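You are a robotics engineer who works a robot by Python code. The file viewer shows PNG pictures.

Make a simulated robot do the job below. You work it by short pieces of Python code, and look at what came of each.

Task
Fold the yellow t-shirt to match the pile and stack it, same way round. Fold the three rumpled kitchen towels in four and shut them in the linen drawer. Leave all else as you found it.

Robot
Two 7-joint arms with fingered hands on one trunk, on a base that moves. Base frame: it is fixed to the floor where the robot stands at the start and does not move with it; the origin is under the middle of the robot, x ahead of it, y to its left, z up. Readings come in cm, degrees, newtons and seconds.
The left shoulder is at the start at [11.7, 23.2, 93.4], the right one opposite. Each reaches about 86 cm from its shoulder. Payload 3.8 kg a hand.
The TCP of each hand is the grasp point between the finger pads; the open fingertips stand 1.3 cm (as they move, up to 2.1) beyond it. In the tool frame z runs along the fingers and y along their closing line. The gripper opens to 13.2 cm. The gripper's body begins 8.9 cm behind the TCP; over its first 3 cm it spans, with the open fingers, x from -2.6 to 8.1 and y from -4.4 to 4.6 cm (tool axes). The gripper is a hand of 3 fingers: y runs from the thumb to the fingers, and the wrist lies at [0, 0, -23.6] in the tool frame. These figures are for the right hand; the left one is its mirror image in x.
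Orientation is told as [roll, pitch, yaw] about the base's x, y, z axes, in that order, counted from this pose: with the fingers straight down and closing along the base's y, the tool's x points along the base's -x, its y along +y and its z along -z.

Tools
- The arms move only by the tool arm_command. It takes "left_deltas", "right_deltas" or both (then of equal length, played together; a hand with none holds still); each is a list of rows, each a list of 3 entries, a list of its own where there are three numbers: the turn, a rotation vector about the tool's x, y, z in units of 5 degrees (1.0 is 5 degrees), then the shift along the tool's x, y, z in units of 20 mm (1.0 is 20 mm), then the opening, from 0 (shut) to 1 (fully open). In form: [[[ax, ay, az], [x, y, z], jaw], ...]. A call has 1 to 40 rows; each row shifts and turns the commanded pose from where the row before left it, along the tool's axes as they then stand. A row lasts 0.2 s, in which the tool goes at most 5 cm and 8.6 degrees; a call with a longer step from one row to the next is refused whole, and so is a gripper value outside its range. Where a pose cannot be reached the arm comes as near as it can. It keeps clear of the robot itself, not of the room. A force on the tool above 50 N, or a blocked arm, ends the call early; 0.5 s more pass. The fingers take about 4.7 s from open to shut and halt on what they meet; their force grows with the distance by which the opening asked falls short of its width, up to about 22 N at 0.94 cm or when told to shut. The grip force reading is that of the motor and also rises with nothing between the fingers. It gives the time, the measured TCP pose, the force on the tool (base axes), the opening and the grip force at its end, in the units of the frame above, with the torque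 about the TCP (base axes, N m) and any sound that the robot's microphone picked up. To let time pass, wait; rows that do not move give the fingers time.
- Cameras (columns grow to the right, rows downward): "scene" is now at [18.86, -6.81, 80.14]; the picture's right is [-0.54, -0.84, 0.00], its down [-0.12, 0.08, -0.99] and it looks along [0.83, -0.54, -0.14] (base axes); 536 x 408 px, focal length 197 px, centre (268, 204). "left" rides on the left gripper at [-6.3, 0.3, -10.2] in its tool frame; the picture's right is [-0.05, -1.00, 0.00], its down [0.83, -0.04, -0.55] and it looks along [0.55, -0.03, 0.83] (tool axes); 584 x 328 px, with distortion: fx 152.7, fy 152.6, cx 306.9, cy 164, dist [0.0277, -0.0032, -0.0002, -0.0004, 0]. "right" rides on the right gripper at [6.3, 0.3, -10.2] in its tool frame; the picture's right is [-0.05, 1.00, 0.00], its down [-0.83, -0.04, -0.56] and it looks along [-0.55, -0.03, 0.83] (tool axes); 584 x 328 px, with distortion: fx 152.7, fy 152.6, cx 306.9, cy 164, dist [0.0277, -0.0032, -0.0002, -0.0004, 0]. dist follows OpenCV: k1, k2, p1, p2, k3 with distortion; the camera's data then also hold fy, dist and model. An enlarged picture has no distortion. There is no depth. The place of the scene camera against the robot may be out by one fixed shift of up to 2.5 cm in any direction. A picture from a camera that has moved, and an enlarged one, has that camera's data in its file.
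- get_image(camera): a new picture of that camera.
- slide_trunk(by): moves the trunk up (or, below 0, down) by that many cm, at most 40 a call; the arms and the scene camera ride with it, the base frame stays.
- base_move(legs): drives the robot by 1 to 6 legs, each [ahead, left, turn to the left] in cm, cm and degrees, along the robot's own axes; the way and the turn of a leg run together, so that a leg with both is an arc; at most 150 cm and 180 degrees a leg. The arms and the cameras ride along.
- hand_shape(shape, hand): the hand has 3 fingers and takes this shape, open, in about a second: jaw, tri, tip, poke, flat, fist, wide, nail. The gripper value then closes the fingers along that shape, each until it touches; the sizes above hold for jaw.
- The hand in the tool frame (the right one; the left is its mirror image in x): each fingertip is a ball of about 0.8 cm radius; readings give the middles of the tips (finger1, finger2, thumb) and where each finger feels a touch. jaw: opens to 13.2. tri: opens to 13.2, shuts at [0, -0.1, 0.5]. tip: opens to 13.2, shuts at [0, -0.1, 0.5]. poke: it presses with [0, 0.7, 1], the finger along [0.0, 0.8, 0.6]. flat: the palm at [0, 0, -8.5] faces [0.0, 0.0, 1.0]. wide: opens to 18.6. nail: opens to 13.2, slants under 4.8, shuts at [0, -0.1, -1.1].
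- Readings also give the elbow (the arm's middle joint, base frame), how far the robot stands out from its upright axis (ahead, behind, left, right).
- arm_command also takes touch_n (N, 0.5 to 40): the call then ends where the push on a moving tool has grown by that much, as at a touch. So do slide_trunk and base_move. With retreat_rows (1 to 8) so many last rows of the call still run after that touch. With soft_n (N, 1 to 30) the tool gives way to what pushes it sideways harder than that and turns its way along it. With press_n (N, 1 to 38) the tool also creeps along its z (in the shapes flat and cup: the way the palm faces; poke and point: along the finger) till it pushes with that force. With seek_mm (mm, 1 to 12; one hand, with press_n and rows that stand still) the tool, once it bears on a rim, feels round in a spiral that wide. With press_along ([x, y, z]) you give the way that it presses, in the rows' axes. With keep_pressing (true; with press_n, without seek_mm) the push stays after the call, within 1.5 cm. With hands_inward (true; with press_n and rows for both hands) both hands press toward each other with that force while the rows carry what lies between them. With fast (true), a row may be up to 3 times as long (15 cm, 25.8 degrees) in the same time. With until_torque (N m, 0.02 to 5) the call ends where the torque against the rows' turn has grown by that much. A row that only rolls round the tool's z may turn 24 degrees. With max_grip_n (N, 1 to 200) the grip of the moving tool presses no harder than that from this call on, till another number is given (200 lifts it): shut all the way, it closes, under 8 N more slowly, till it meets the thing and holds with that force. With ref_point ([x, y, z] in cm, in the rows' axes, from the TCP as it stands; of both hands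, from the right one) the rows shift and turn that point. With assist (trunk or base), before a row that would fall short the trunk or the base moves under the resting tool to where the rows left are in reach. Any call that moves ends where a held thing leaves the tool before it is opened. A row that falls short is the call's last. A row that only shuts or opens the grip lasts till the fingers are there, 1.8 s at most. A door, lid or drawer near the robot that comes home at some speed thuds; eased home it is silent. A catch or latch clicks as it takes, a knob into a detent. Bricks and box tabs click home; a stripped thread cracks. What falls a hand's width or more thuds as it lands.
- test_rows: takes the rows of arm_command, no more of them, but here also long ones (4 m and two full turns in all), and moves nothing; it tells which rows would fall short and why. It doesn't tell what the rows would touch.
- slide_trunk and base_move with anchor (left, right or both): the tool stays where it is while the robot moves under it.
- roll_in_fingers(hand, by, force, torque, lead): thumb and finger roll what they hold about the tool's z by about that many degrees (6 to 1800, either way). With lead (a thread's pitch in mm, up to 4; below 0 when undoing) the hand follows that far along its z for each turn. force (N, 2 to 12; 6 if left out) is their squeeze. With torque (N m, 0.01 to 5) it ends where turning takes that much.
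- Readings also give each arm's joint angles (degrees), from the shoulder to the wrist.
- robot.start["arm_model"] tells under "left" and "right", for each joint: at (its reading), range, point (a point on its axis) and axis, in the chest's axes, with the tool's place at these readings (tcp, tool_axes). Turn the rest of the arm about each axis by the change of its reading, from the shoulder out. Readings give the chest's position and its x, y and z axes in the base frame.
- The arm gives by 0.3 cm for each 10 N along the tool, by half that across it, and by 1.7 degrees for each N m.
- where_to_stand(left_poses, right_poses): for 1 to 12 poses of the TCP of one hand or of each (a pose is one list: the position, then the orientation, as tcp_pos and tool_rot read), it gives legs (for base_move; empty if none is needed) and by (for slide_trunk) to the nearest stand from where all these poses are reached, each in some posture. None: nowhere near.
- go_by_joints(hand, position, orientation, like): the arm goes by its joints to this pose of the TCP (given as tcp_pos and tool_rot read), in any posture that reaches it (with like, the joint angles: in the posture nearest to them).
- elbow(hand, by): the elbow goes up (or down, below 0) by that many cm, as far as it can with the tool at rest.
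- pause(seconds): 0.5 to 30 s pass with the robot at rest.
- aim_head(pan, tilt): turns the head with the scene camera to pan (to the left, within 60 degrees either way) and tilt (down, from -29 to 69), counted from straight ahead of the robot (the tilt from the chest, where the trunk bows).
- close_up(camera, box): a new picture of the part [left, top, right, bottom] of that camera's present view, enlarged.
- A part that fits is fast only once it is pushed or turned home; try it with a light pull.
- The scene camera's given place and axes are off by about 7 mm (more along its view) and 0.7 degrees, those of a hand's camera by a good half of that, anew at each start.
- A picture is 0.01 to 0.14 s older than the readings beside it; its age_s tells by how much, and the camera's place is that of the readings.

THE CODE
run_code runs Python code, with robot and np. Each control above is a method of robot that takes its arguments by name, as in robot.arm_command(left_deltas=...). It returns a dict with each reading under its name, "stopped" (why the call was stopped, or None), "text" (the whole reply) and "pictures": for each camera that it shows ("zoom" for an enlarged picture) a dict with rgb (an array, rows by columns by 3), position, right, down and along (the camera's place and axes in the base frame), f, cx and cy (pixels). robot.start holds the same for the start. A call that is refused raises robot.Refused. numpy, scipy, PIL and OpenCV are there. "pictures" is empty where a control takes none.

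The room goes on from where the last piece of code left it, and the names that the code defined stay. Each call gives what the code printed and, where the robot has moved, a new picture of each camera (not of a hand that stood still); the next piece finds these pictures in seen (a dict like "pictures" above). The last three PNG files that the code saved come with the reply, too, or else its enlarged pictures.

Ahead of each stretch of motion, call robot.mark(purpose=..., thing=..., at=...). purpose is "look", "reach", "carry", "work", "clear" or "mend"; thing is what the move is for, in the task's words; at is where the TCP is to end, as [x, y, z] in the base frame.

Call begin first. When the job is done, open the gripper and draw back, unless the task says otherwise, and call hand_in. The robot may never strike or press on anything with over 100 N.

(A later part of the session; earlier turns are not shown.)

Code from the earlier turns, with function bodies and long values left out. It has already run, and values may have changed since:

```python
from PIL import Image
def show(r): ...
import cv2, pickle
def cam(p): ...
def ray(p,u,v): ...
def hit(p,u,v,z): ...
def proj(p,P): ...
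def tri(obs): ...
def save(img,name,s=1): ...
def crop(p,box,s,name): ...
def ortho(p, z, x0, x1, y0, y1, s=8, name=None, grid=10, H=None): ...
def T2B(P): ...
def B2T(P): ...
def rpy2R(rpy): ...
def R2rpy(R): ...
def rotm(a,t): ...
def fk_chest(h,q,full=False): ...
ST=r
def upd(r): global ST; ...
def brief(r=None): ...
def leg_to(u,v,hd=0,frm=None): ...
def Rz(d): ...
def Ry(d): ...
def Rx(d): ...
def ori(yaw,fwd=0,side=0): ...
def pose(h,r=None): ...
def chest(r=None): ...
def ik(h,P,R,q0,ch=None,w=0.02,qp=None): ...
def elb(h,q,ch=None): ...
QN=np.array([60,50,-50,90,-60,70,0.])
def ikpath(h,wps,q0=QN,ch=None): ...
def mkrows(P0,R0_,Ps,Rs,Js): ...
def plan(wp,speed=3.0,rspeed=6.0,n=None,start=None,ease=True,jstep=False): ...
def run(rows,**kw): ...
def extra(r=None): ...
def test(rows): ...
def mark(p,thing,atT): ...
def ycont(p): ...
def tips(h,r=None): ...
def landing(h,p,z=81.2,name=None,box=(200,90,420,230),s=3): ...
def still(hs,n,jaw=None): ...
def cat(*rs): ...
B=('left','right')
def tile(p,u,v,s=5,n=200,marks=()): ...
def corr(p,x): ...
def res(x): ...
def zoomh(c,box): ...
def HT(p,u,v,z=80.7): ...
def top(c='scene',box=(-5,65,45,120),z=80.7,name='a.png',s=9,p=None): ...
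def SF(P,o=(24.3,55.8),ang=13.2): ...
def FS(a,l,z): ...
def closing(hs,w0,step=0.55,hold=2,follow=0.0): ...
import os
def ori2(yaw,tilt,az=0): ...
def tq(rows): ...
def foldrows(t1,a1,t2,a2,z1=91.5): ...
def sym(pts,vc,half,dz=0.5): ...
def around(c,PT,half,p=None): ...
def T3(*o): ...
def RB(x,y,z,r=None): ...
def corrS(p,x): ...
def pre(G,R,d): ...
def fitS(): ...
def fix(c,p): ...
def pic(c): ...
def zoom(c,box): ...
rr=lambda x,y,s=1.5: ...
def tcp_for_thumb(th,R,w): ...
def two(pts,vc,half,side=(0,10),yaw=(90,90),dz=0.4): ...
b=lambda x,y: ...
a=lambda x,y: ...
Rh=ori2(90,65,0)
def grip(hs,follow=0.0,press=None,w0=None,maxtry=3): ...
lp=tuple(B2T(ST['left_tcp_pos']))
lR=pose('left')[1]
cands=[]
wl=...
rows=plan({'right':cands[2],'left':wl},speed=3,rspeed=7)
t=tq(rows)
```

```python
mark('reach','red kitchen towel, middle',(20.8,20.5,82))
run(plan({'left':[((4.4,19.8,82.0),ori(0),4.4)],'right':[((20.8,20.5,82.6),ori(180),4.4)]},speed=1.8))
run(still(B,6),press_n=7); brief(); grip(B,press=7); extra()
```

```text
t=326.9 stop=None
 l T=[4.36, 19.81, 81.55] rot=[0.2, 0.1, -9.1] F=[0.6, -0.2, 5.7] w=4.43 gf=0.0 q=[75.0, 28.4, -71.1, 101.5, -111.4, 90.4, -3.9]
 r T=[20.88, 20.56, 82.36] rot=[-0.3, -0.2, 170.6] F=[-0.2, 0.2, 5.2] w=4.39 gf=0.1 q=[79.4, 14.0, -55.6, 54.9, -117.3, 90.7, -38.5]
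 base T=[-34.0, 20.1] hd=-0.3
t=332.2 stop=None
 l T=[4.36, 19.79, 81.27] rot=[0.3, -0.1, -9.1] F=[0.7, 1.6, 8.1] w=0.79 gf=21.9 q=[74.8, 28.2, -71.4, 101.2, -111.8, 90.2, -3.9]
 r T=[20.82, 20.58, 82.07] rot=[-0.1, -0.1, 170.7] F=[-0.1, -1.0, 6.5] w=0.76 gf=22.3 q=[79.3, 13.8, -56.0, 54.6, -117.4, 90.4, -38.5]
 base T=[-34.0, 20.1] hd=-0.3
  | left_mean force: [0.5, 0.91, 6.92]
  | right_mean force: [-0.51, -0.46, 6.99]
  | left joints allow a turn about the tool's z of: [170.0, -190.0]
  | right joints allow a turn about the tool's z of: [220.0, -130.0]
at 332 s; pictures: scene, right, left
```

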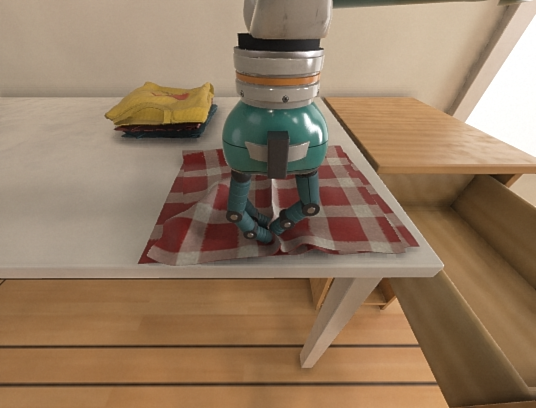

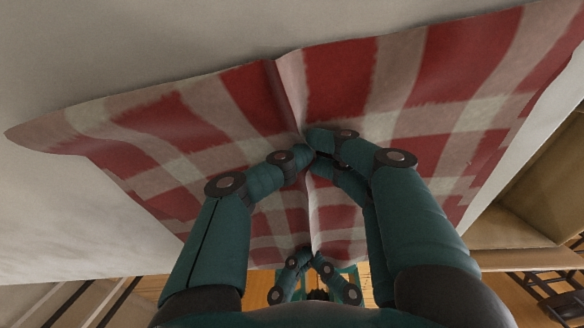

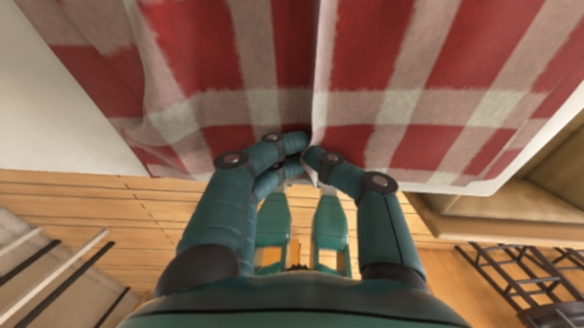

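```python
mark('work','fold the red kitchen towel in four',(20.8,20.5,85.5))
run(plan({'left':[((4.4,19.8,84.8),ori(0))],'right':[((20.8,20.5,85.5),ori(180))]},n=4)); brief()
zs=zoom('scene',[170,170,390,290]); zl=zoom('left',[220,100,420,230])
```

```text
t=334.1 stop=None
 l T=[4.36, 19.83, 84.45] rot=[-0.2, -0.1, -9.5] F=[0.9, -0.3, -0.4] w=0.50 gf=22.0 q=[77.1, 29.6, -69.0, 104.1, -108.6, 92.5, -3.1]
 r T=[20.8, 20.49, 85.18] rot=[-0.1, -0.1, 170.7] F=[-0.8, 0.2, -0.3] w=0.50 gf=21.7 q=[81.2, 15.7, -55.0, 58.2, -115.7, 93.7, -36.8]
 base T=[-34.0, 20.1] hd=-0.3
at 334 s; pictures: scene, right, left, 395_zoom.png, 396_zoom.png
```

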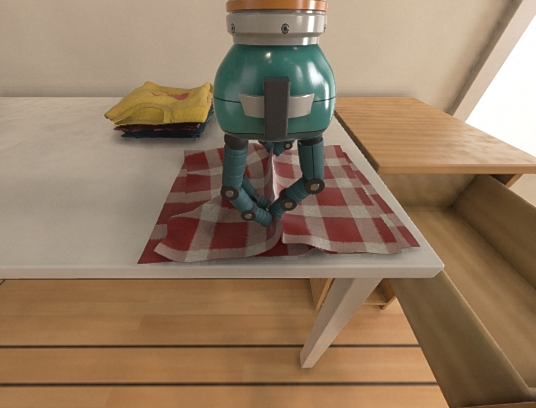

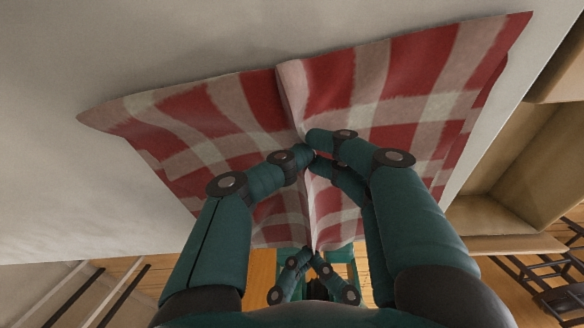

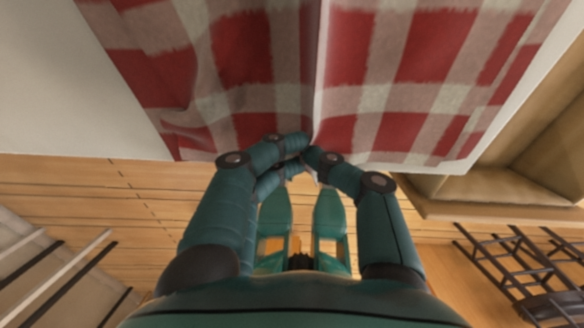

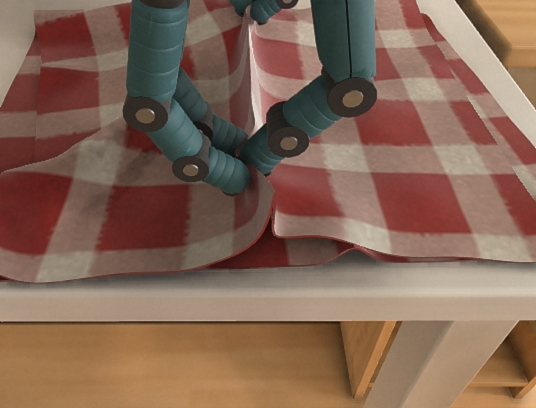

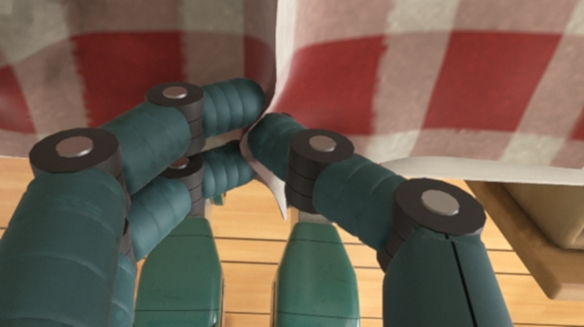

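```python
mark('mend','red kitchen towel',(20.8,20.5,82.8))
run(plan({'left':[((4.4,19.8,81.8),ori(0))],'right':[((20.8,20.5,82.6),ori(180))]},n=4))
run(still(B,1,jaw=4.6))
mark('mend','red kitchen towel',(12,6,88))
rows=plan({'left':[((4.4,20,87),ori(0),6),((8,28,89),ori(45),9),((12,34,88),ori(90),10)],'right':[((20.8,20.3,87.5),ori(180),6),((17,12,89.5),ori(135),9),((12,6,88.5),ori(90),10)]},speed=2.5,rspeed=7.5)
t=tq(rows); print(t)
if t.startswith('every'): run(rows); brief(); S=top(box=(-8,35,-5,45),s=12,z=80.5)
```

```text
every row is in reach
t=341.0 stop=None
 l T=[12.05, 34.01, 87.89] rot=[0.4, 0.4, 80.8] F=[0.1, -0.1, -0.3] w=9.58 gf=0.1 q=[69.8, 47.0, -54.7, 101.4, -105.2, 96.8, 63.9]
 r T=[11.85, 6.05, 88.54] rot=[-0.5, 0.1, 80.6] F=[-0.3, 0.4, -0.1] w=9.76 gf=0.0 q=[69.3, 46.0, -53.0, 102.7, -106.6, 99.0, 65.5]
 base T=[-34.0, 20.1] hd=-0.3
at 341 s; pictures: scene, right, left, a.png
```

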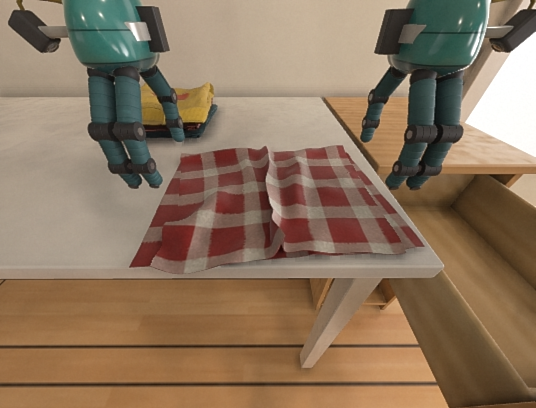

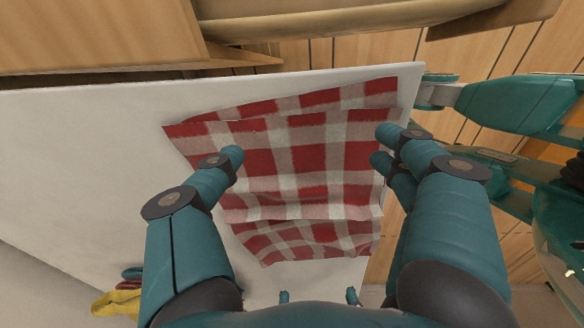

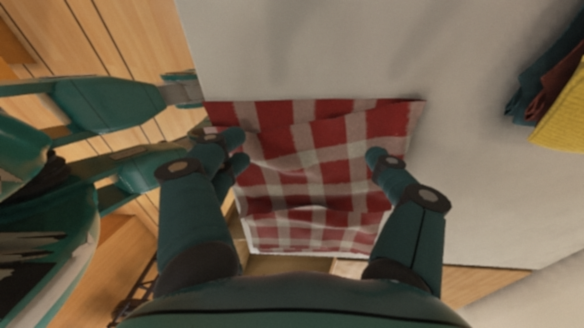

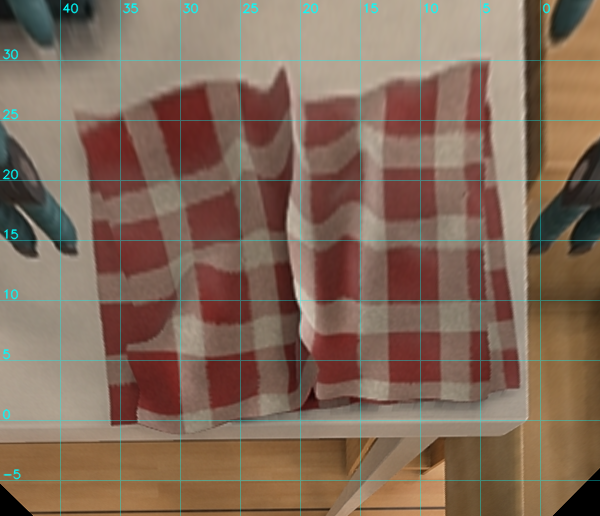

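```python
mark('mend','red kitchen towel',(15.2,5.5,82.3))
run(plan({'left':[((12.2,34.2,83.5),ori(93),9.7)],'right':[((15.2,5.6,84),ori(96),9.7)]},n=5)); brief()
save(np.hstack([landing('left',pic('left'),z=80.5,s=2,box=(170,70,440,220)),landing('right',pic('right'),z=80.7,s=2,box=(170,70,440,220))]),'a.png')
```

```text
t=343.1 stop=None
 l T=[12.15, 34.17, 83.49] rot=[0.1, 0.0, 83.6] F=[0.1, -0.2, -0.1] w=9.83 gf=0.0 q=[66.5, 45.3, -57.2, 99.1, -109.7, 92.9, 65.2]
 r T=[15.2, 5.59, 84.05] rot=[0.3, 0.1, 86.9] F=[-0.1, 0.5, 0.0] w=9.83 gf=0.0 q=[68.8, 42.7, -56.4, 91.3, -109.4, 93.4, 51.7]
 base T=[-34.0, 20.1] hd=-0.3
at 343 s; pictures: scene, right, left, a.png
```

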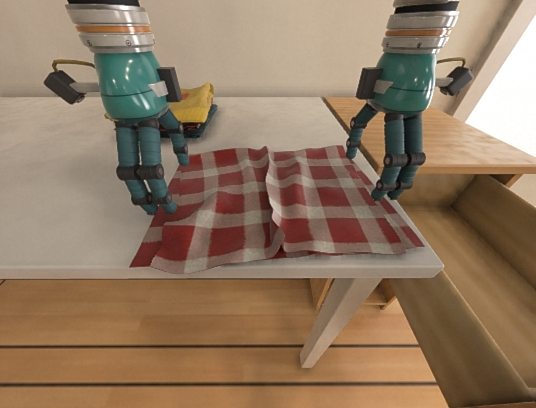

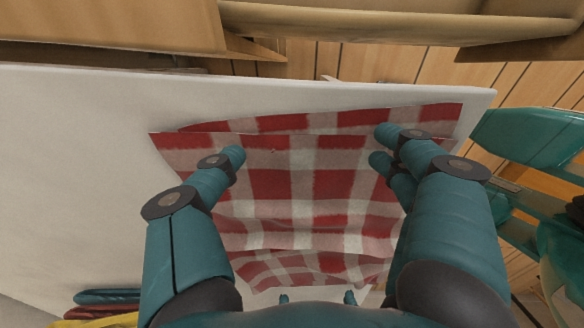

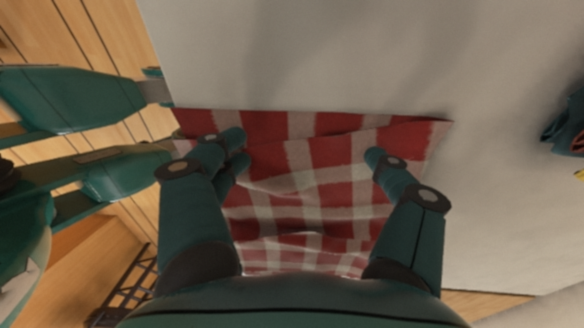

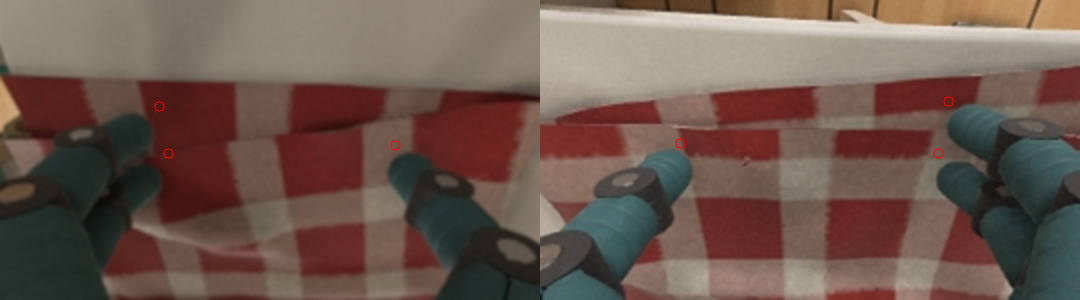

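```python
run(plan({'left':[((12.2,33.9,81.8),ori(93))],'right':[((15.2,5.6,82.5),ori(96))]},n=3)); run(still(B,4),press_n=4); brief()
zl_,zr_=B2T(ST['left_tcp_pos'])[2],B2T(ST['right_tcp_pos'])[2]
mark('mend','red kitchen towel',(9.2,5.6,82.3))
run(plan({'left':[((9.1,34.2,zl_),ori(88))],'right':[((9.3,5.7,zr_),ori(91))]},n=8),press_n=4); brief(); S=top(box=(-8,35,-5,45),s=12,z=80.5)
```

```text
t=345.4 stop=None
 l T=[12.18, 33.91, 81.43] rot=[0.0, 0.1, 84.1] F=[0.6, 0.4, 6.3] w=9.79 gf=0.1 q=[65.1, 44.1, -58.4, 97.3, -111.8, 90.8, 64.9]
 r T=[15.29, 5.61, 82.22] rot=[-0.1, 0.1, 86.8] F=[0.3, -1.0, 6.7] w=9.79 gf=0.1 q=[67.4, 42.1, -57.3, 90.3, -111.2, 91.2, 51.1]
 base T=[-34.0, 20.1] hd=-0.3
t=347.5 stop=None
 l T=[9.23, 34.18, 81.42] rot=[0.0, -0.1, 78.9] F=[0.9, -0.9, 3.3] w=9.68 gf=0.2 q=[63.4, 46.7, -59.1, 104.8, -112.1, 91.2, 64.5]
 r T=[9.28, 5.63, 82.2] rot=[0.0, -0.3, 81.7] F=[0.5, 0.0, 2.9] w=9.72 gf=0.1 q=[62.5, 46.2, -56.6, 105.2, -112.2, 93.2, 65.2]
 base T=[-34.0, 20.1] hd=-0.3
at 348 s; pictures: scene, right, left, a.png
```

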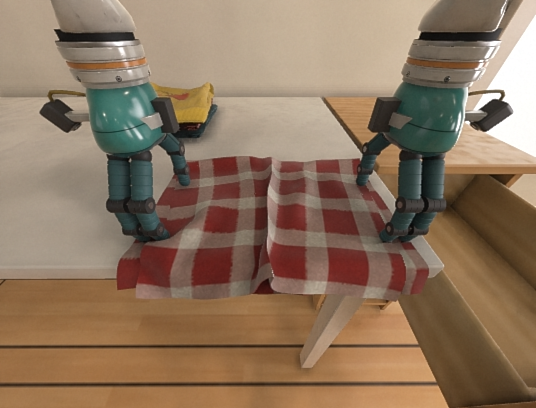

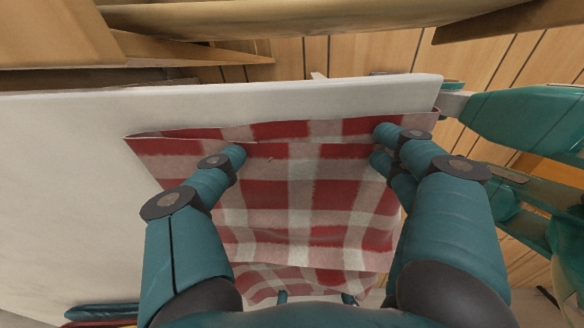

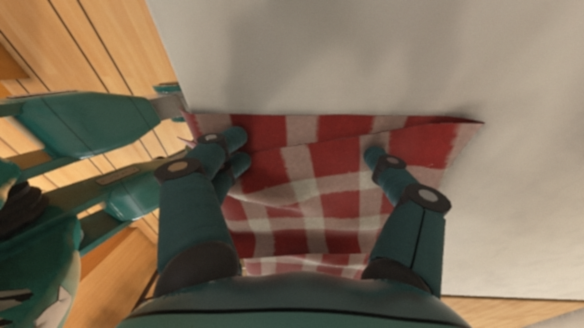

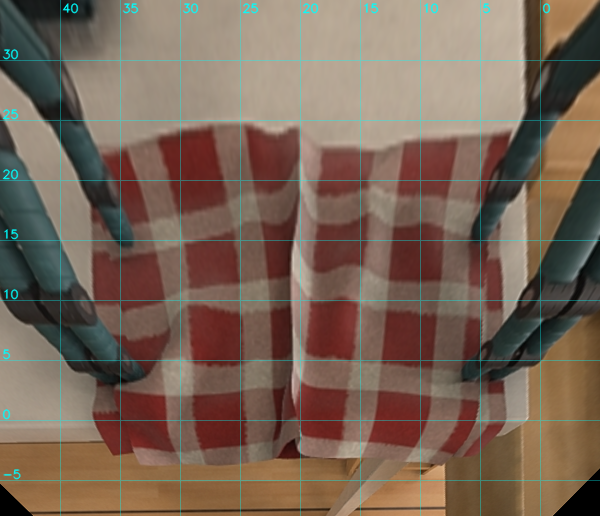

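```python
run(plan({'left':[((9.1,34.2,82.6),ori(89)),((9.1,31.6,82.8),ori(90)),((9.1,31.4,81.7),ori(90))],'right':[((9.3,5.7,83.3),ori(90)),((9.3,8.0,83.5),ori(90)),((9.3,8.2,82.45),ori(90))]},n=6,ease=False))
run(still(B,3),press_n=2.5); brief()
zl_,zr_=B2T(ST['left_tcp_pos'])[2],B2T(ST['right_tcp_pos'])[2]
run(plan({'left':[((9.1,34.4,zl_),ori(90))],'right':[((9.3,5.6,zr_),ori(90))]},n=7),press_n=2.5); brief(); S=top(box=(-8,35,-5,45),s=12,z=80.5)
```

```text
t=350.9 stop=None
 l T=[9.02, 31.41, 81.46] rot=[0.1, -0.1, 80.5] F=[0.4, -0.3, 2.8] w=9.72 gf=0.0 q=[64.8, 42.6, -59.9, 103.4, -112.8, 92.4, 68.6]
 r T=[9.31, 8.28, 82.16] rot=[0.3, 0.1, 80.9] F=[0.3, 0.0, 3.7] w=9.61 gf=0.1 q=[64.3, 41.9, -57.7, 103.0, -112.9, 94.4, 68.2]
 base T=[-34.0, 20.1] hd=-0.3
t=352.7 stop=None
 l T=[9.03, 34.32, 81.51] rot=[-0.2, 0.1, 81.2] F=[0.3, -1.6, 4.4] w=9.68 gf=0.0 q=[62.9, 47.1, -58.7, 105.5, -112.2, 91.2, 66.8]
 r T=[9.21, 5.6, 82.22] rot=[-0.1, -0.2, 80.8] F=[0.2, 1.7, 2.7] w=9.68 gf=0.0 q=[62.5, 46.2, -56.7, 105.5, -112.3, 93.2, 66.3]
 base T=[-34.0, 20.1] hd=-0.3
at 353 s; pictures: scene, a.png
```

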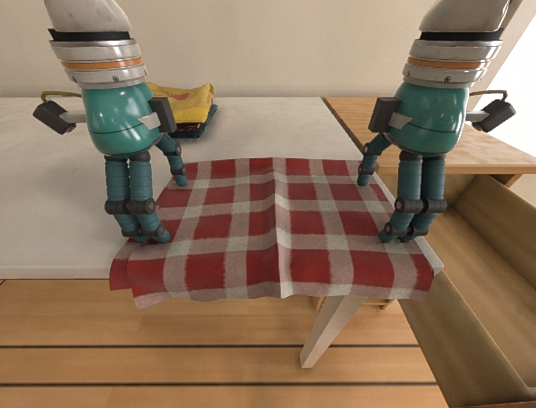

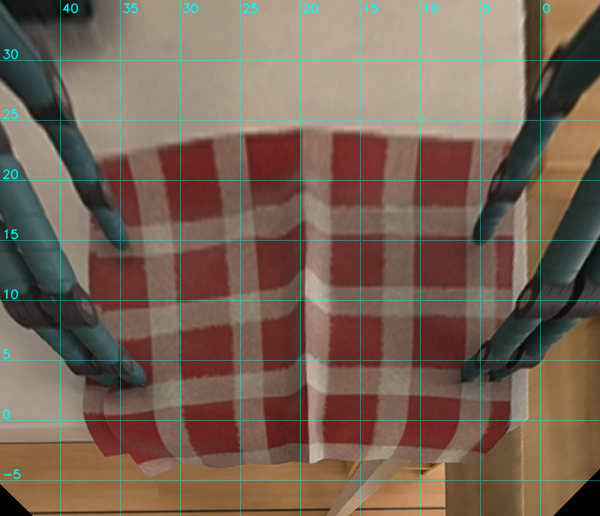

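```python
def clamp_paths(vm,tilt=70,az=-55,uc=-1.8):
    Rc=ori2(-90,tilt,az)
    return Rc,[tcp_for_thumb((uc-5.5,vm+1.5,77),Rc,5),tcp_for_thumb((uc,vm,77.6),Rc,5),tcp_for_thumb((uc,vm,80.2),Rc,5)]
for tilt,az in [(70,-55),(65,-50),(60,-45)]:
    Rc,pp=clamp_paths(19.5,tilt,az)
    wl=[((9.1,34.4,87),ori(85),8),((2,33,92),ori2(30,25,-50),5),((-6,26,88),ori2(-50,50,az),5),(pp[0],Rc,5)]
    wr=[((9.3,5.6,87.5),ori(95),8),((14,10,90),ori(130),4.4),((19,17,89),ori(165),4.4),((20.8,20.3,85),ori(180),4.4)]
    print(tilt,az,np.round(pp,1).tolist(),tq(plan({'left':wl+[(pp[1],Rc),(pp[2],Rc)],'right':wr+[((20.8,20.3,82),None),(None,None)]},speed=2.5,rspeed=8)))
```

```text
70 -55 [[-6.9, 20.4, 80.3], [-1.4, 18.9, 80.9], [-1.4, 18.9, 83.5]] left hand would fall short: row 19, 20, 21, 22, 23, 24, 25, 26, 27, 29, 30, 34, 35 (row 19: joint 4 at its end (1 is at the shoulder); short by 0.7 cm
65 -50 [[-6.6, 20.2, 80.2], [-1.1, 18.7, 80.8], [-1.1, 18.7, 83.4]] left hand would fall short: row 19, 20, 21, 22, 23, 24, 25, 26, 27, 29 (row 19: joint 4 at its end (1 is at the shoulder); short by 0.8 cm and 7.0 deg
60 -45 [[-6.4, 20.1, 80.1], [-0.9, 18.6, 80.7], [-0.9, 18.6, 83.3]] left hand would fall short: row 19, 20, 21, 22, 23, 24, 25, 26 (row 19: joint 4 at its end (1 is at the shoulder); short by 0.9 cm and 7.0 degrees; an
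at 353 s; pictures: scene
```

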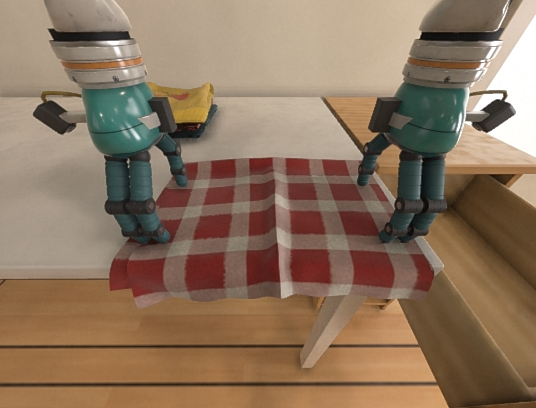

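```python
for tilt,az,a2 in [(70,-55,-80),(70,-60,-90),(75,-55,-75)]:
  for ys in [(40,-40),(20,-60)]:
    Rc,pp=clamp_paths(19.5,tilt,az)
    wl=[((9.1,34.4,87),ori(85),8),((5,32,90),ori2(ys[0]+40,35,a2),5),((-3,27,87.5),ori2(ys[1]+20,65,a2),5),((-7.5,22,83),ori2(-85,72,(a2+az)/2),5),(pp[0],Rc,5)]
    print(tilt,az,a2,ys,tq(plan({'left':wl+[(pp[1],Rc),(pp[2],Rc)]},speed=2.5,rspeed=8)))
Rc,pp=clamp_paths(19.5)
for q0 in [QN,[20,40,-30,110,-20,20,-100],[20,40,-30,110,100,-30,0],[20,40,-30,110,-100,-30,0],[60,60,-100,110,-100,30,-100]]:
    ikpath('left',[(pp[2],Rc)],q0)
```

```text
70 -55 -80 (40, -40) left hand would fall short: row 19 (row 19: joint 5, 7 at its end (1 is at the shoulder); short by 2.1 cm and 4.0 degrees; another posture of the arm 
70 -55 -80 (20, -60) left hand would fall short: row 19 (row 19: joint 5, 7 at its end (1 is at the shoulder); short by 2.0 cm and 4.0 degrees; another posture of the arm 
70 -60 -90 (40, -40) left hand would fall short: row 16, 17, 18, 19 (row 16: joint 7 at its end (1 is at the shoulder); short by 2.3 cm and 18.0 degrees; another posture o
70 -60 -90 (20, -60) left hand would fall short: row 16, 17, 18 (row 16: joint 7 at its end (1 is at the shoulder); short by 2.1 cm and 16.0 degrees; another posture of th
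75 -55 -75 (40, -40) left hand would fall short: row 19, 20 (row 19: joint 5, 7 at its end (1 is at the shoulder); short by 3.1 cm and 5.0 degrees; another posture of the 
75 -55 -75 (20, -60) left hand would fall short: row 19, 20 (row 19: joint 5, 7 at its end (1 is at the shoulder); short by 3.1 cm and 5.0 degrees; another posture of the 
l [-1.4 18.9 83.5] q [ 19.  46. -58. 130.  -7. -27.  39.] err 0.00 elbow [-25.  65.  93.]
l [-1.4 18.9 83.5] q [ -3.  24. -33. 129.  36. -37. -24.] err 0.00 elbow [-37.  56.  87.]
l [-1.4 18.9 83.5] q [ -1.  27. -35. 129.  33. -35. -19.] err 0.00 elbow [-36.  57.  87.]
l [-1.4 18.9 83.5] q [ 21.  47. -60. 130. -10. -28.  43.] err 0.00 elbow [-24.  65.  94.]
l [-1.4 18.9 83.5] q [  10.   39.  -46.  130. -163.   28. -171.] err 0.53 elbow [-30.  63.  90.]
at 353 s; pictures: scene
```

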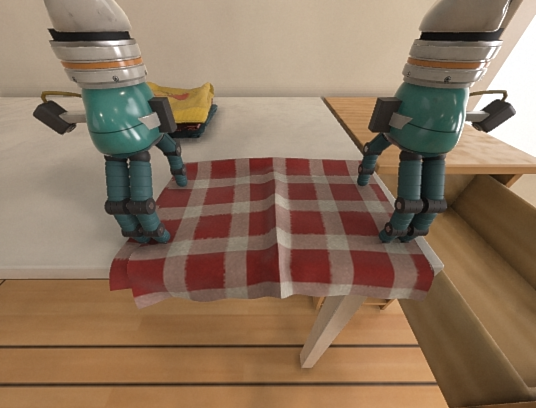

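```python
Rc,pp=clamp_paths(19.5,70,-55)
ok=None
for a2,t1,t2 in [(-80,35,65),(-65,35,62),(-60,45,65),(-90,40,70)]:
    wl=[((9.1,34.4,87),ori(92),8),((5,32,90),ori2(195,t1,a2),5),((-3,27,87.5),ori2(235,t2,a2),5),((-7.5,22,83),ori2(265,72,(a2-55)/2),5),(pp[0],Rc,5)]
    wr=[((9.3,5.6,87.5),ori(92),8),((14,10,90),ori(130),4.4),((19,17,89),ori(165),4.4),((20.5,20,87),ori(178),4.4),((20.8,20.3,85),ori(180),4.4)]
    t=tq(plan({'left':wl+[(pp[1],Rc),(pp[2],Rc)],'right':wr+[((20.8,20.3,82),None),(None,None)]},speed=2.5,rspeed=8)); print(a2,t)
    if t.startswith('every'): ok=(wl,wr); break
if ok:
    mark('reach','red kitchen towel, middle of both edges',pp[0])
    run(plan({'left':ok[0],'right':ok[1]},speed=2.5,rspeed=8)); brief(); print(B2T(tips('left')))
```

```text
-80 every row is in reach
t=358.2 stop=None
 l T=[-6.93, 20.62, 80.02] rot=[69.8, 0.0, -154.3] F=[0.5, 0.2, -0.2] w=5.00 gf=0.0 q=[-16.5, 22.2, -30.3, 128.7, -133.3, 32.9, 135.1]
 r T=[20.82, 20.26, 84.84] rot=[0.4, -0.1, 170.5] F=[0.0, 0.5, -0.2] w=4.36 gf=0.2 q=[86.0, 18.5, -66.8, 57.9, -104.9, 87.5, -34.5]
 base T=[-34.0, 20.1] hd=-0.3
[[-6.93 18.6  82.96]
 [-5.05 19.99 82.97]
 [-7.39 21.3  76.69]]
at 358 s; pictures: scene, right, left
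```

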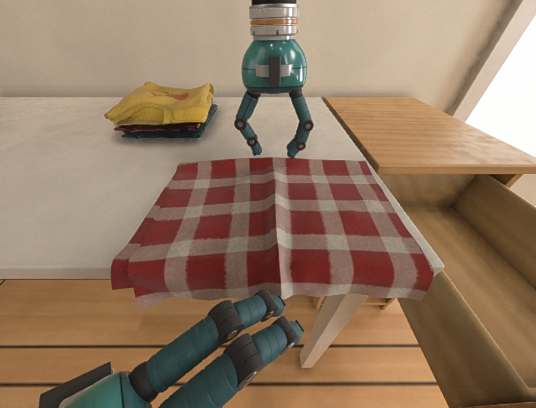

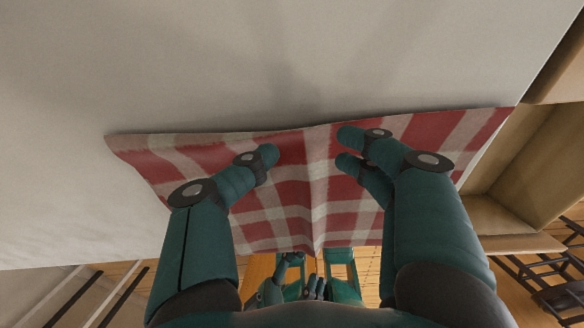

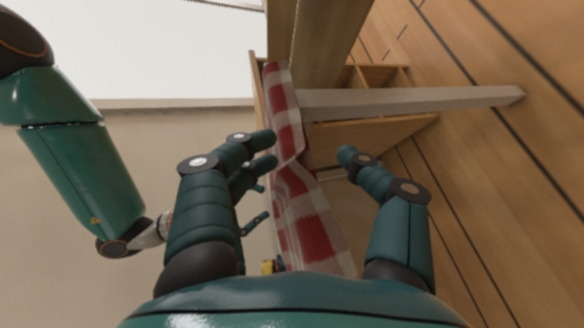

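```python
zl=zoom('left',[230,110,380,230]); zs=zoom('scene',[220,240,340,331]); Rr=pic('right')
save(np.hstack([cv2.resize(zl['rgb'],(728,408)),zs['rgb']]),'a.png')
print('crease',HT(Rr,300,128,81.0),HT(Rr,330,122,81),HT(Rr,105,135,80.6),HT(Rr,514,108,80.6))
print(proj(zl,T2B([[0,19.5,80.3],[0,19.5,77.5],[-1.8,19.5,77.6],[-1.8,19.5,80.2],[-3.5,19.5,80.3],[-3.5,19.5,79]]))*728/584)
```

```text
crease [21.43 20.66 81.  ] [21.8  18.04 81.  ] [21.6  38.04 80.6 ] [21.76  2.87 80.6 ]
[[311.34 200.42]
 [382.12 189.22]
 [393.19 172.02]
 [322.03 182.55]
 [328.01 163.26]
 [367.71 157.85]]
at 358 s; pictures: a.png
```

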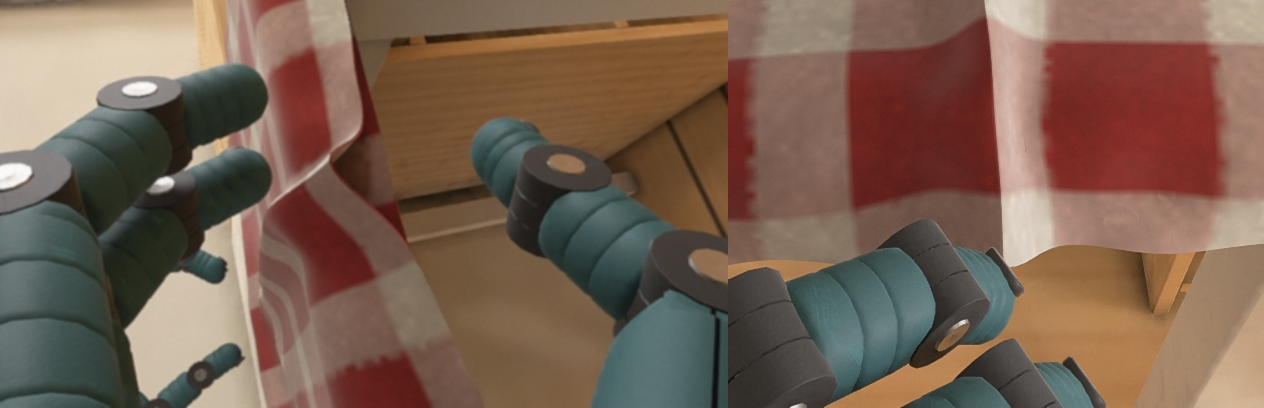

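```python
th=lambda p,w: tcp_for_thumb(p,Rc,w)
rows=plan({'left':[(th((-5.5,20.3,75.6),6.5),Rc,6.5),(th((-1.5,19.5,75.8),6.5),Rc,6.5),(th((-1.5,19.5,78),6.5),Rc,6.5),(th((-1.7,19.5,80.3),6.5),Rc,6.5)]},speed=1.3)
print(tq(rows)); run(rows); brief(); zl=zoom('left',[230,110,380,230]); zs=zoom('scene',[200,220,360,342])
```

```text
every row is in reach
t=360.6 stop=None
 l T=[-1.14, 18.66, 84.35] rot=[70.1, 0.4, -154.3] F=[0.2, 0.1, -0.5] w=6.44 gf=0.1 q=[-6.7, 14.9, -26.7, 130.0, -139.7, 45.0, 144.5]
 r T=[20.81, 20.24, 84.84] rot=[0.4, -0.1, 170.5] F=[-0.2, 0.3, -0.1] w=4.36 gf=0.0 q=[86.0, 18.5, -66.8, 57.9, -104.9, 87.5, -34.5]
 base T=[-34.0, 20.1] hd=-0.3
at 361 s; pictures: scene, left, 437_zoom.png, 438_zoom.png
```

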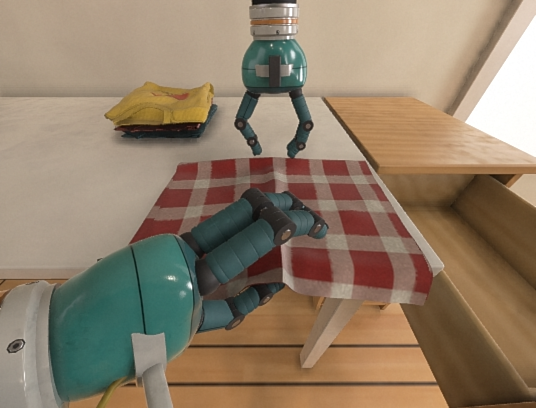

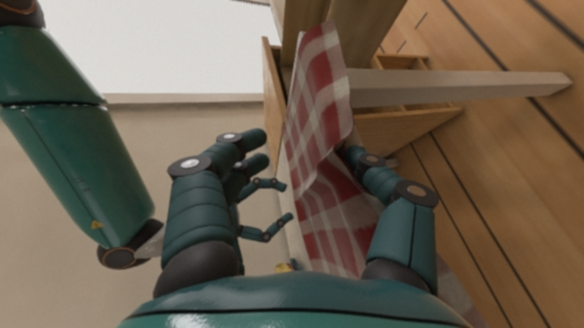

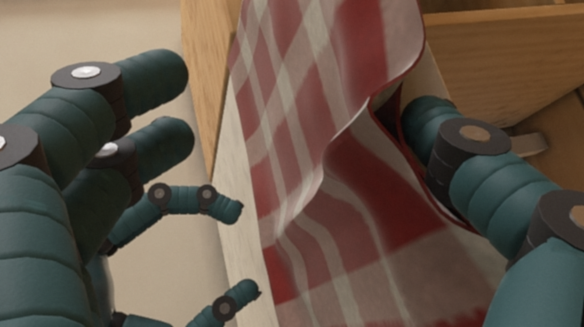

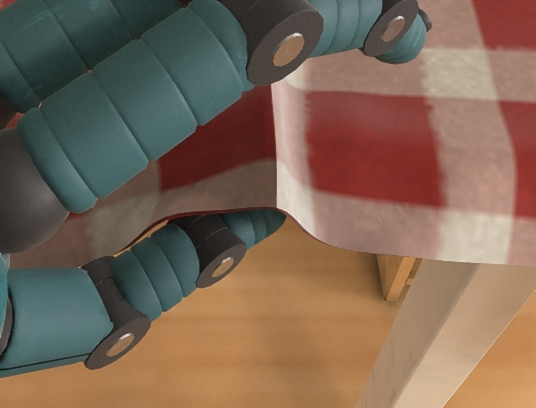

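```python
run(plan({'left':[(th((-1.5,19.5,81.6),6.5),Rc,6.5),(th((-0.4,19.2,81.7),6.5),Rc,6.5)],'right':[((20.4,20.35,83.6),ori(180)),((20.0,20.4,82.7),ori(180))]},n=5))
grip(['left'],follow=0.5); zl=zoom('left',[230,110,380,230])
run(still(['right'],6),press_n=8); grip(['right'],press=8); zs=zoom('scene',[170,130,390,330])
```

```text
t=366.0 stop=None
 l T=[-0.34, 19.19, 82.94] rot=[69.8, 0.0, -154.3] F=[0.5, -0.2, -0.1] w=0.00 gf=22.2 q=[-5.7, 15.9, -26.0, 126.9, -136.8, 43.2, 142.8]
 r T=[20.08, 20.39, 82.7] rot=[-0.1, 0.3, 171.0] F=[-0.4, 0.5, 0.1] w=4.36 gf=0.1 q=[83.8, 18.6, -67.8, 59.6, -106.2, 85.1, -33.7]
 base T=[-34.0, 20.1] hd=-0.3
t=370.7 stop=None
 l T=[-0.4, 19.17, 82.93] rot=[69.8, 0.0, -154.3] F=[0.2, -0.1, -0.3] w=0.00 gf=21.5 q=[-5.7, 15.9, -26.0, 126.9, -136.8, 43.2, 142.8]
 r T=[20.1, 20.47, 82.0] rot=[-0.1, 0.4, 171.0] F=[-1.5, 0.4, 8.2] w=1.22 gf=22.1 q=[83.4, 18.0, -68.2, 58.6, -106.4, 84.3, -34.1]
 base T=[-34.0, 20.1] hd=-0.3
at 371 s; pictures: scene, right, left, 443_zoom.png, 446_zoom.png
```

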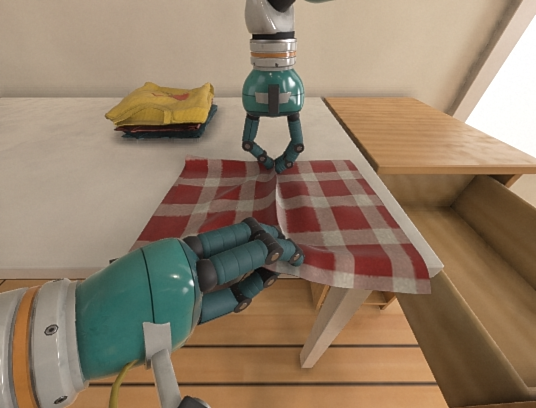

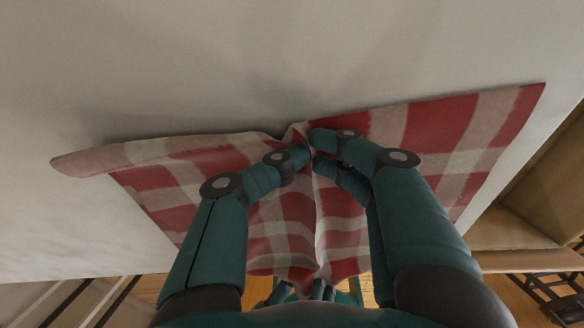

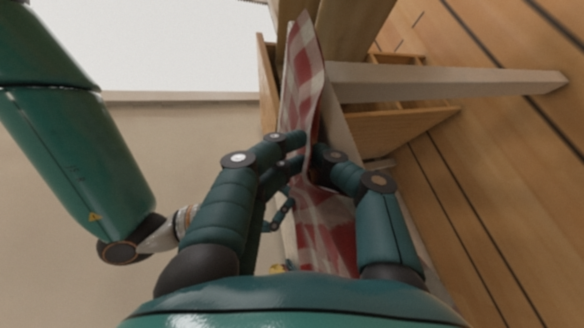

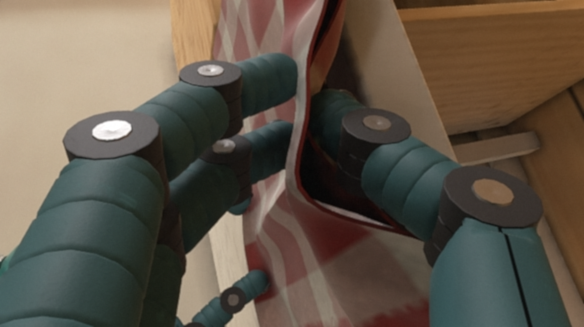

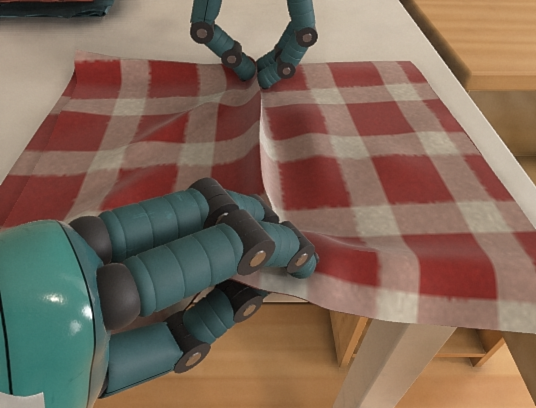

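```python
mark('work','fold the red kitchen towel in four',(20,20.4,88))
run(plan({'left':[((-0.2,19.3,87.5),ori2(-90,68,-60))],'right':[((20.0,20.4,87.6),ori(180,5))]},n=6)); brief()
zl=zoom('left',[230,100,400,240]); zs=zoom('scene',[170,130,390,330])
```

```text
t=372.4 stop=None
 l T=[-0.17, 19.33, 87.59] rot=[68.4, 0.1, -159.0] F=[0.4, 0.0, -0.6] w=0.00 gf=22.2 q=[0.2, 17.6, -23.1, 133.6, -135.3, 54.7, 149.4]
 r T=[20.03, 20.32, 87.25] rot=[0.0, 4.9, 170.9] F=[-0.3, 0.3, 0.0] w=1.01 gf=21.6 q=[86.5, 23.3, -67.2, 70.2, -107.2, 87.4, -27.2]
 base T=[-34.0, 20.1] hd=-0.3
at 372 s; pictures: scene, right, left, 449_zoom.png, 450_zoom.png
```

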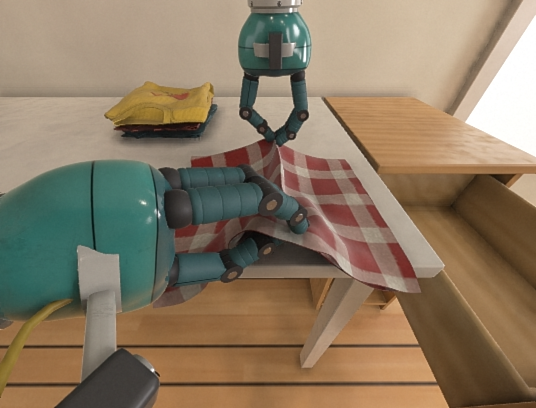

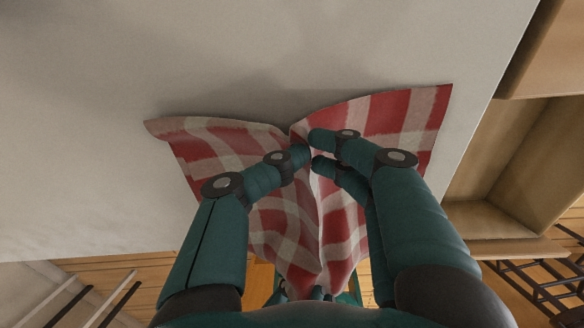

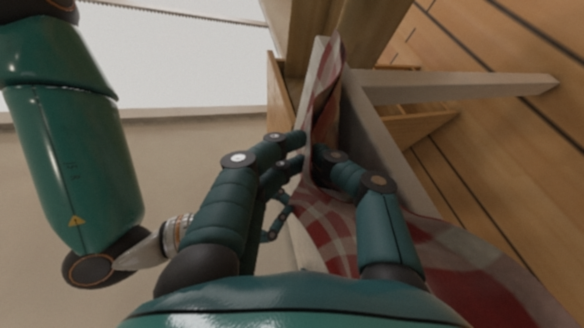

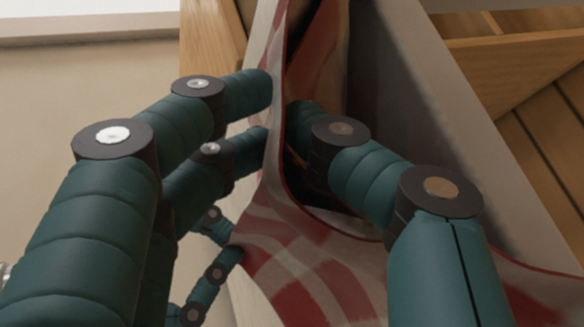

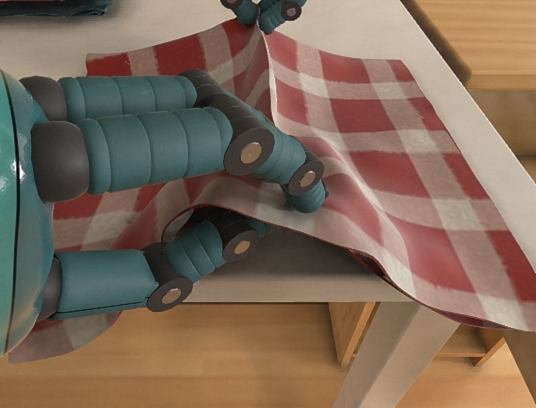

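```python
print(brief())
print(extra())
p=pic('scene'); save(p['rgb'],'a.png',2)
p=pic('left'); save(p['rgb'],'b.png',2)
p=pic('right'); save(p['rgb'],'c.png',2)
import inspect
```

```text
t=372.4 stop=None
 l T=[-0.17, 19.33, 87.59] rot=[68.4, 0.1, -159.0] F=[0.4, 0.0, -0.6] w=0.00 gf=22.2 q=[0.2, 17.6, -23.1, 133.6, -135.3, 54.7, 149.4]
 r T=[20.03, 20.32, 87.25] rot=[0.0, 4.9, 170.9] F=[-0.3, 0.3, 0.0] w=1.01 gf=21.6 q=[86.5, 23.3, -67.2, 70.2, -107.2, 87.4, -27.2]
 base T=[-34.0, 20.1] hd=-0.3
None
  | left joints allow a turn about the tool's z of: [360.0, -40.0]
  | right joints allow a turn about the tool's z of: [220.0, -140.0]
None
at 376 s; pictures: a.png, b.png, c.png
```

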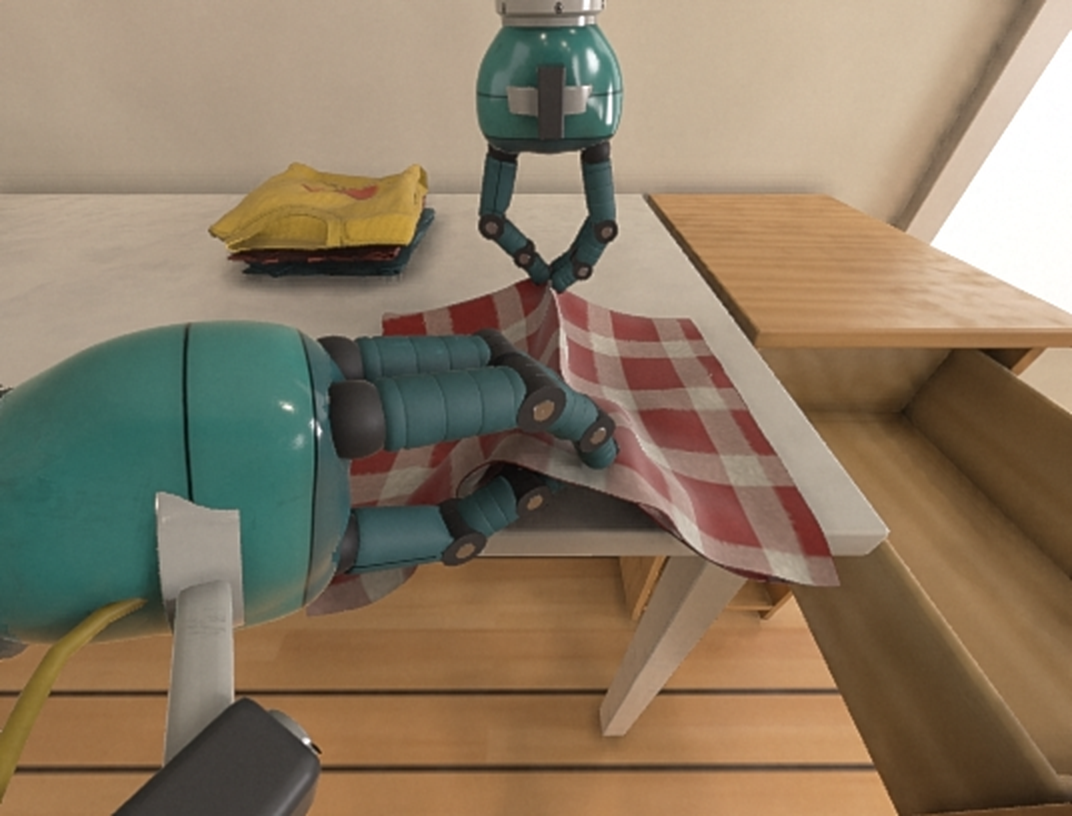

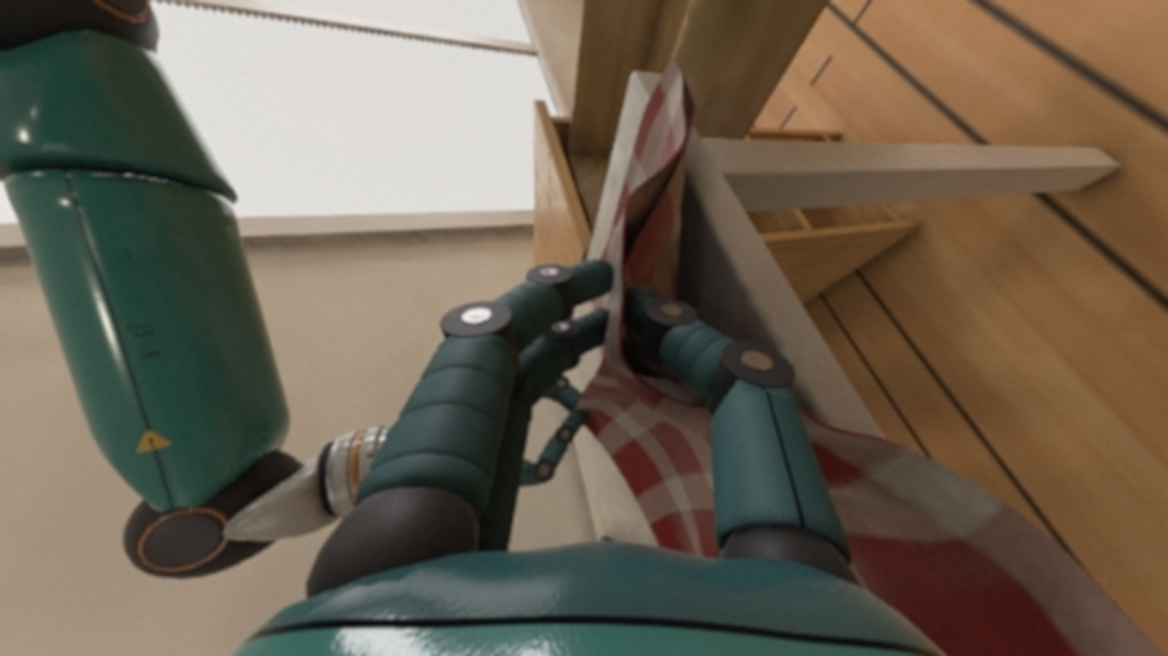

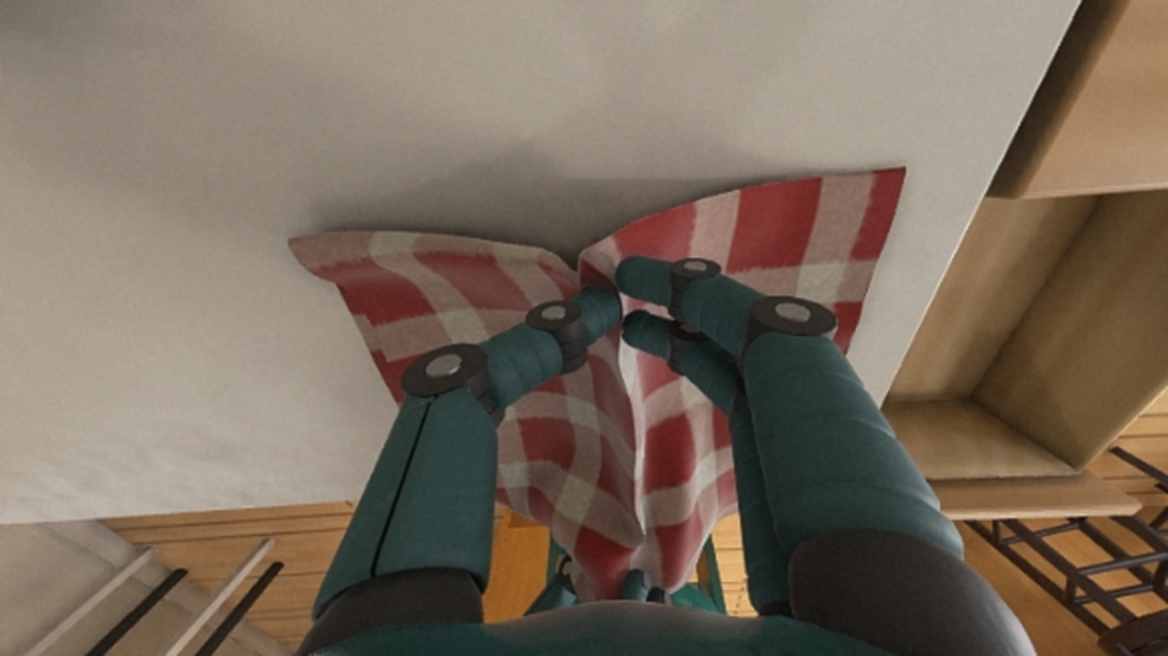

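```python
for tl,az,du in [(58,-48,8),(60,-40,9),(62,-35,10),(55,-35,10)]:
    rows=plan({'left':[((3,19.5,95),ori2(-90,(68+tl)/2,(az-60)/2)),((du,19.6,101),ori2(-90,tl,az))],'right':[((23.2,20.1,94.8),ori(180,10)),((du+20.2,19.8,101),ori(180,15))]},speed=2.0)
    print(tl,az,du,tq(rows))
    ikpath('left',[((3,19.5,95),ori2(-90,(68+tl)/2,(az-60)/2)),((du,19.6,101),ori2(-90,tl,az))],ST['left_joints'] if 'left_joints' in ST else [0.2, 17.6, -23.1, 133.6, -135.3, 54.7, 149.4])
print([k for k in ST.keys()])
```

```text
58 -48 8 every row is in reach
l [ 3.  19.5 95. ] q [  11.    2.  -16.  141. -148.   83.  160.] err 0.00 elbow [-29.  44.  85.]
l [  8.   19.6 101. ] q [  31.   -2.  -11.  138. -155.  100.  171.] err 0.00 elbow [-19.  40.  87.]
60 -40 9 left hand would fall short: row 11 (row 11: joint 5, 7 at its end (1 is at the shoulder); short by 0.6 cm and 2.0 degrees; another posture of the arm 
l [ 3.  19.5 95. ] q [   8.   -1.  -18.  143. -154.   81.  159.] err 0.00 elbow [-31.  42.  85.]
l [  9.   19.6 101. ] q [  28.   -5.  -13.  139. -163.   96.  171.] err 1.11 elbow [-20.  39.  87.]
62 -35 10 left hand would fall short: row 8, 9, 10 (row 8: joint 4, 5, 7 at its end (1 is at the shoulder); short by 0.9 cm and 2.0 degrees; another posture of 
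l [ 3.  19.5 95. ] q [   3.  -10.  -17.  143. -158.   82.  152.] err 0.00 elbow [-34.  38.  85.]
l [ 10.   19.6 101. ] q [  26.   -5.  -12.  138. -163.   91.  171.] err 2.84 elbow [-21.  39.  86.]
55 -35 10 left hand would fall short: row 8, 9, 10 (row 8: joint 4, 5, 7 at its end (1 is at the shoulder); short by 1.9 cm and 3.0 degrees; another posture of 
l [ 3.  19.5 95. ] q [   4.  -19.  -15.  143. -163.   90.  145.] err 0.05 elbow [-33.  33.  86.]
l [ 10.   19.6 101. ] q [  32.   -7.   -9.  136. -163.  102.  171.] err 3.47 elbow [-18.  38.  88.]
['stopped', 'text', 'time_s', 'left_tcp_pos', 'left_tool_rot', 'left_wrist_force', 'left_wrist_torque', 'left_gripper_width', 'left_gripper_force', 'left_shape', 'left_fingertips', 'left_joint angles', 'left_elbow', 'right_tcp_pos', 'right_tool_rot', 'right_wrist_force', 'right_wrist_torque', 'right_gripper_width', 'right_gripper_force', 'right_shape', 'right_fingertips', 'right_joint angles', 'right_elbow', "left joints allow a turn about the tool's z of", "right joints allow a turn about the tool's z of", 'trunk travel left (down, up)', 'robot x, y, heading', 'stands out', 'chest position', 'chest axes', 'head pan, tilt', 'pictures']
at 379 s; pictures: scene
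```

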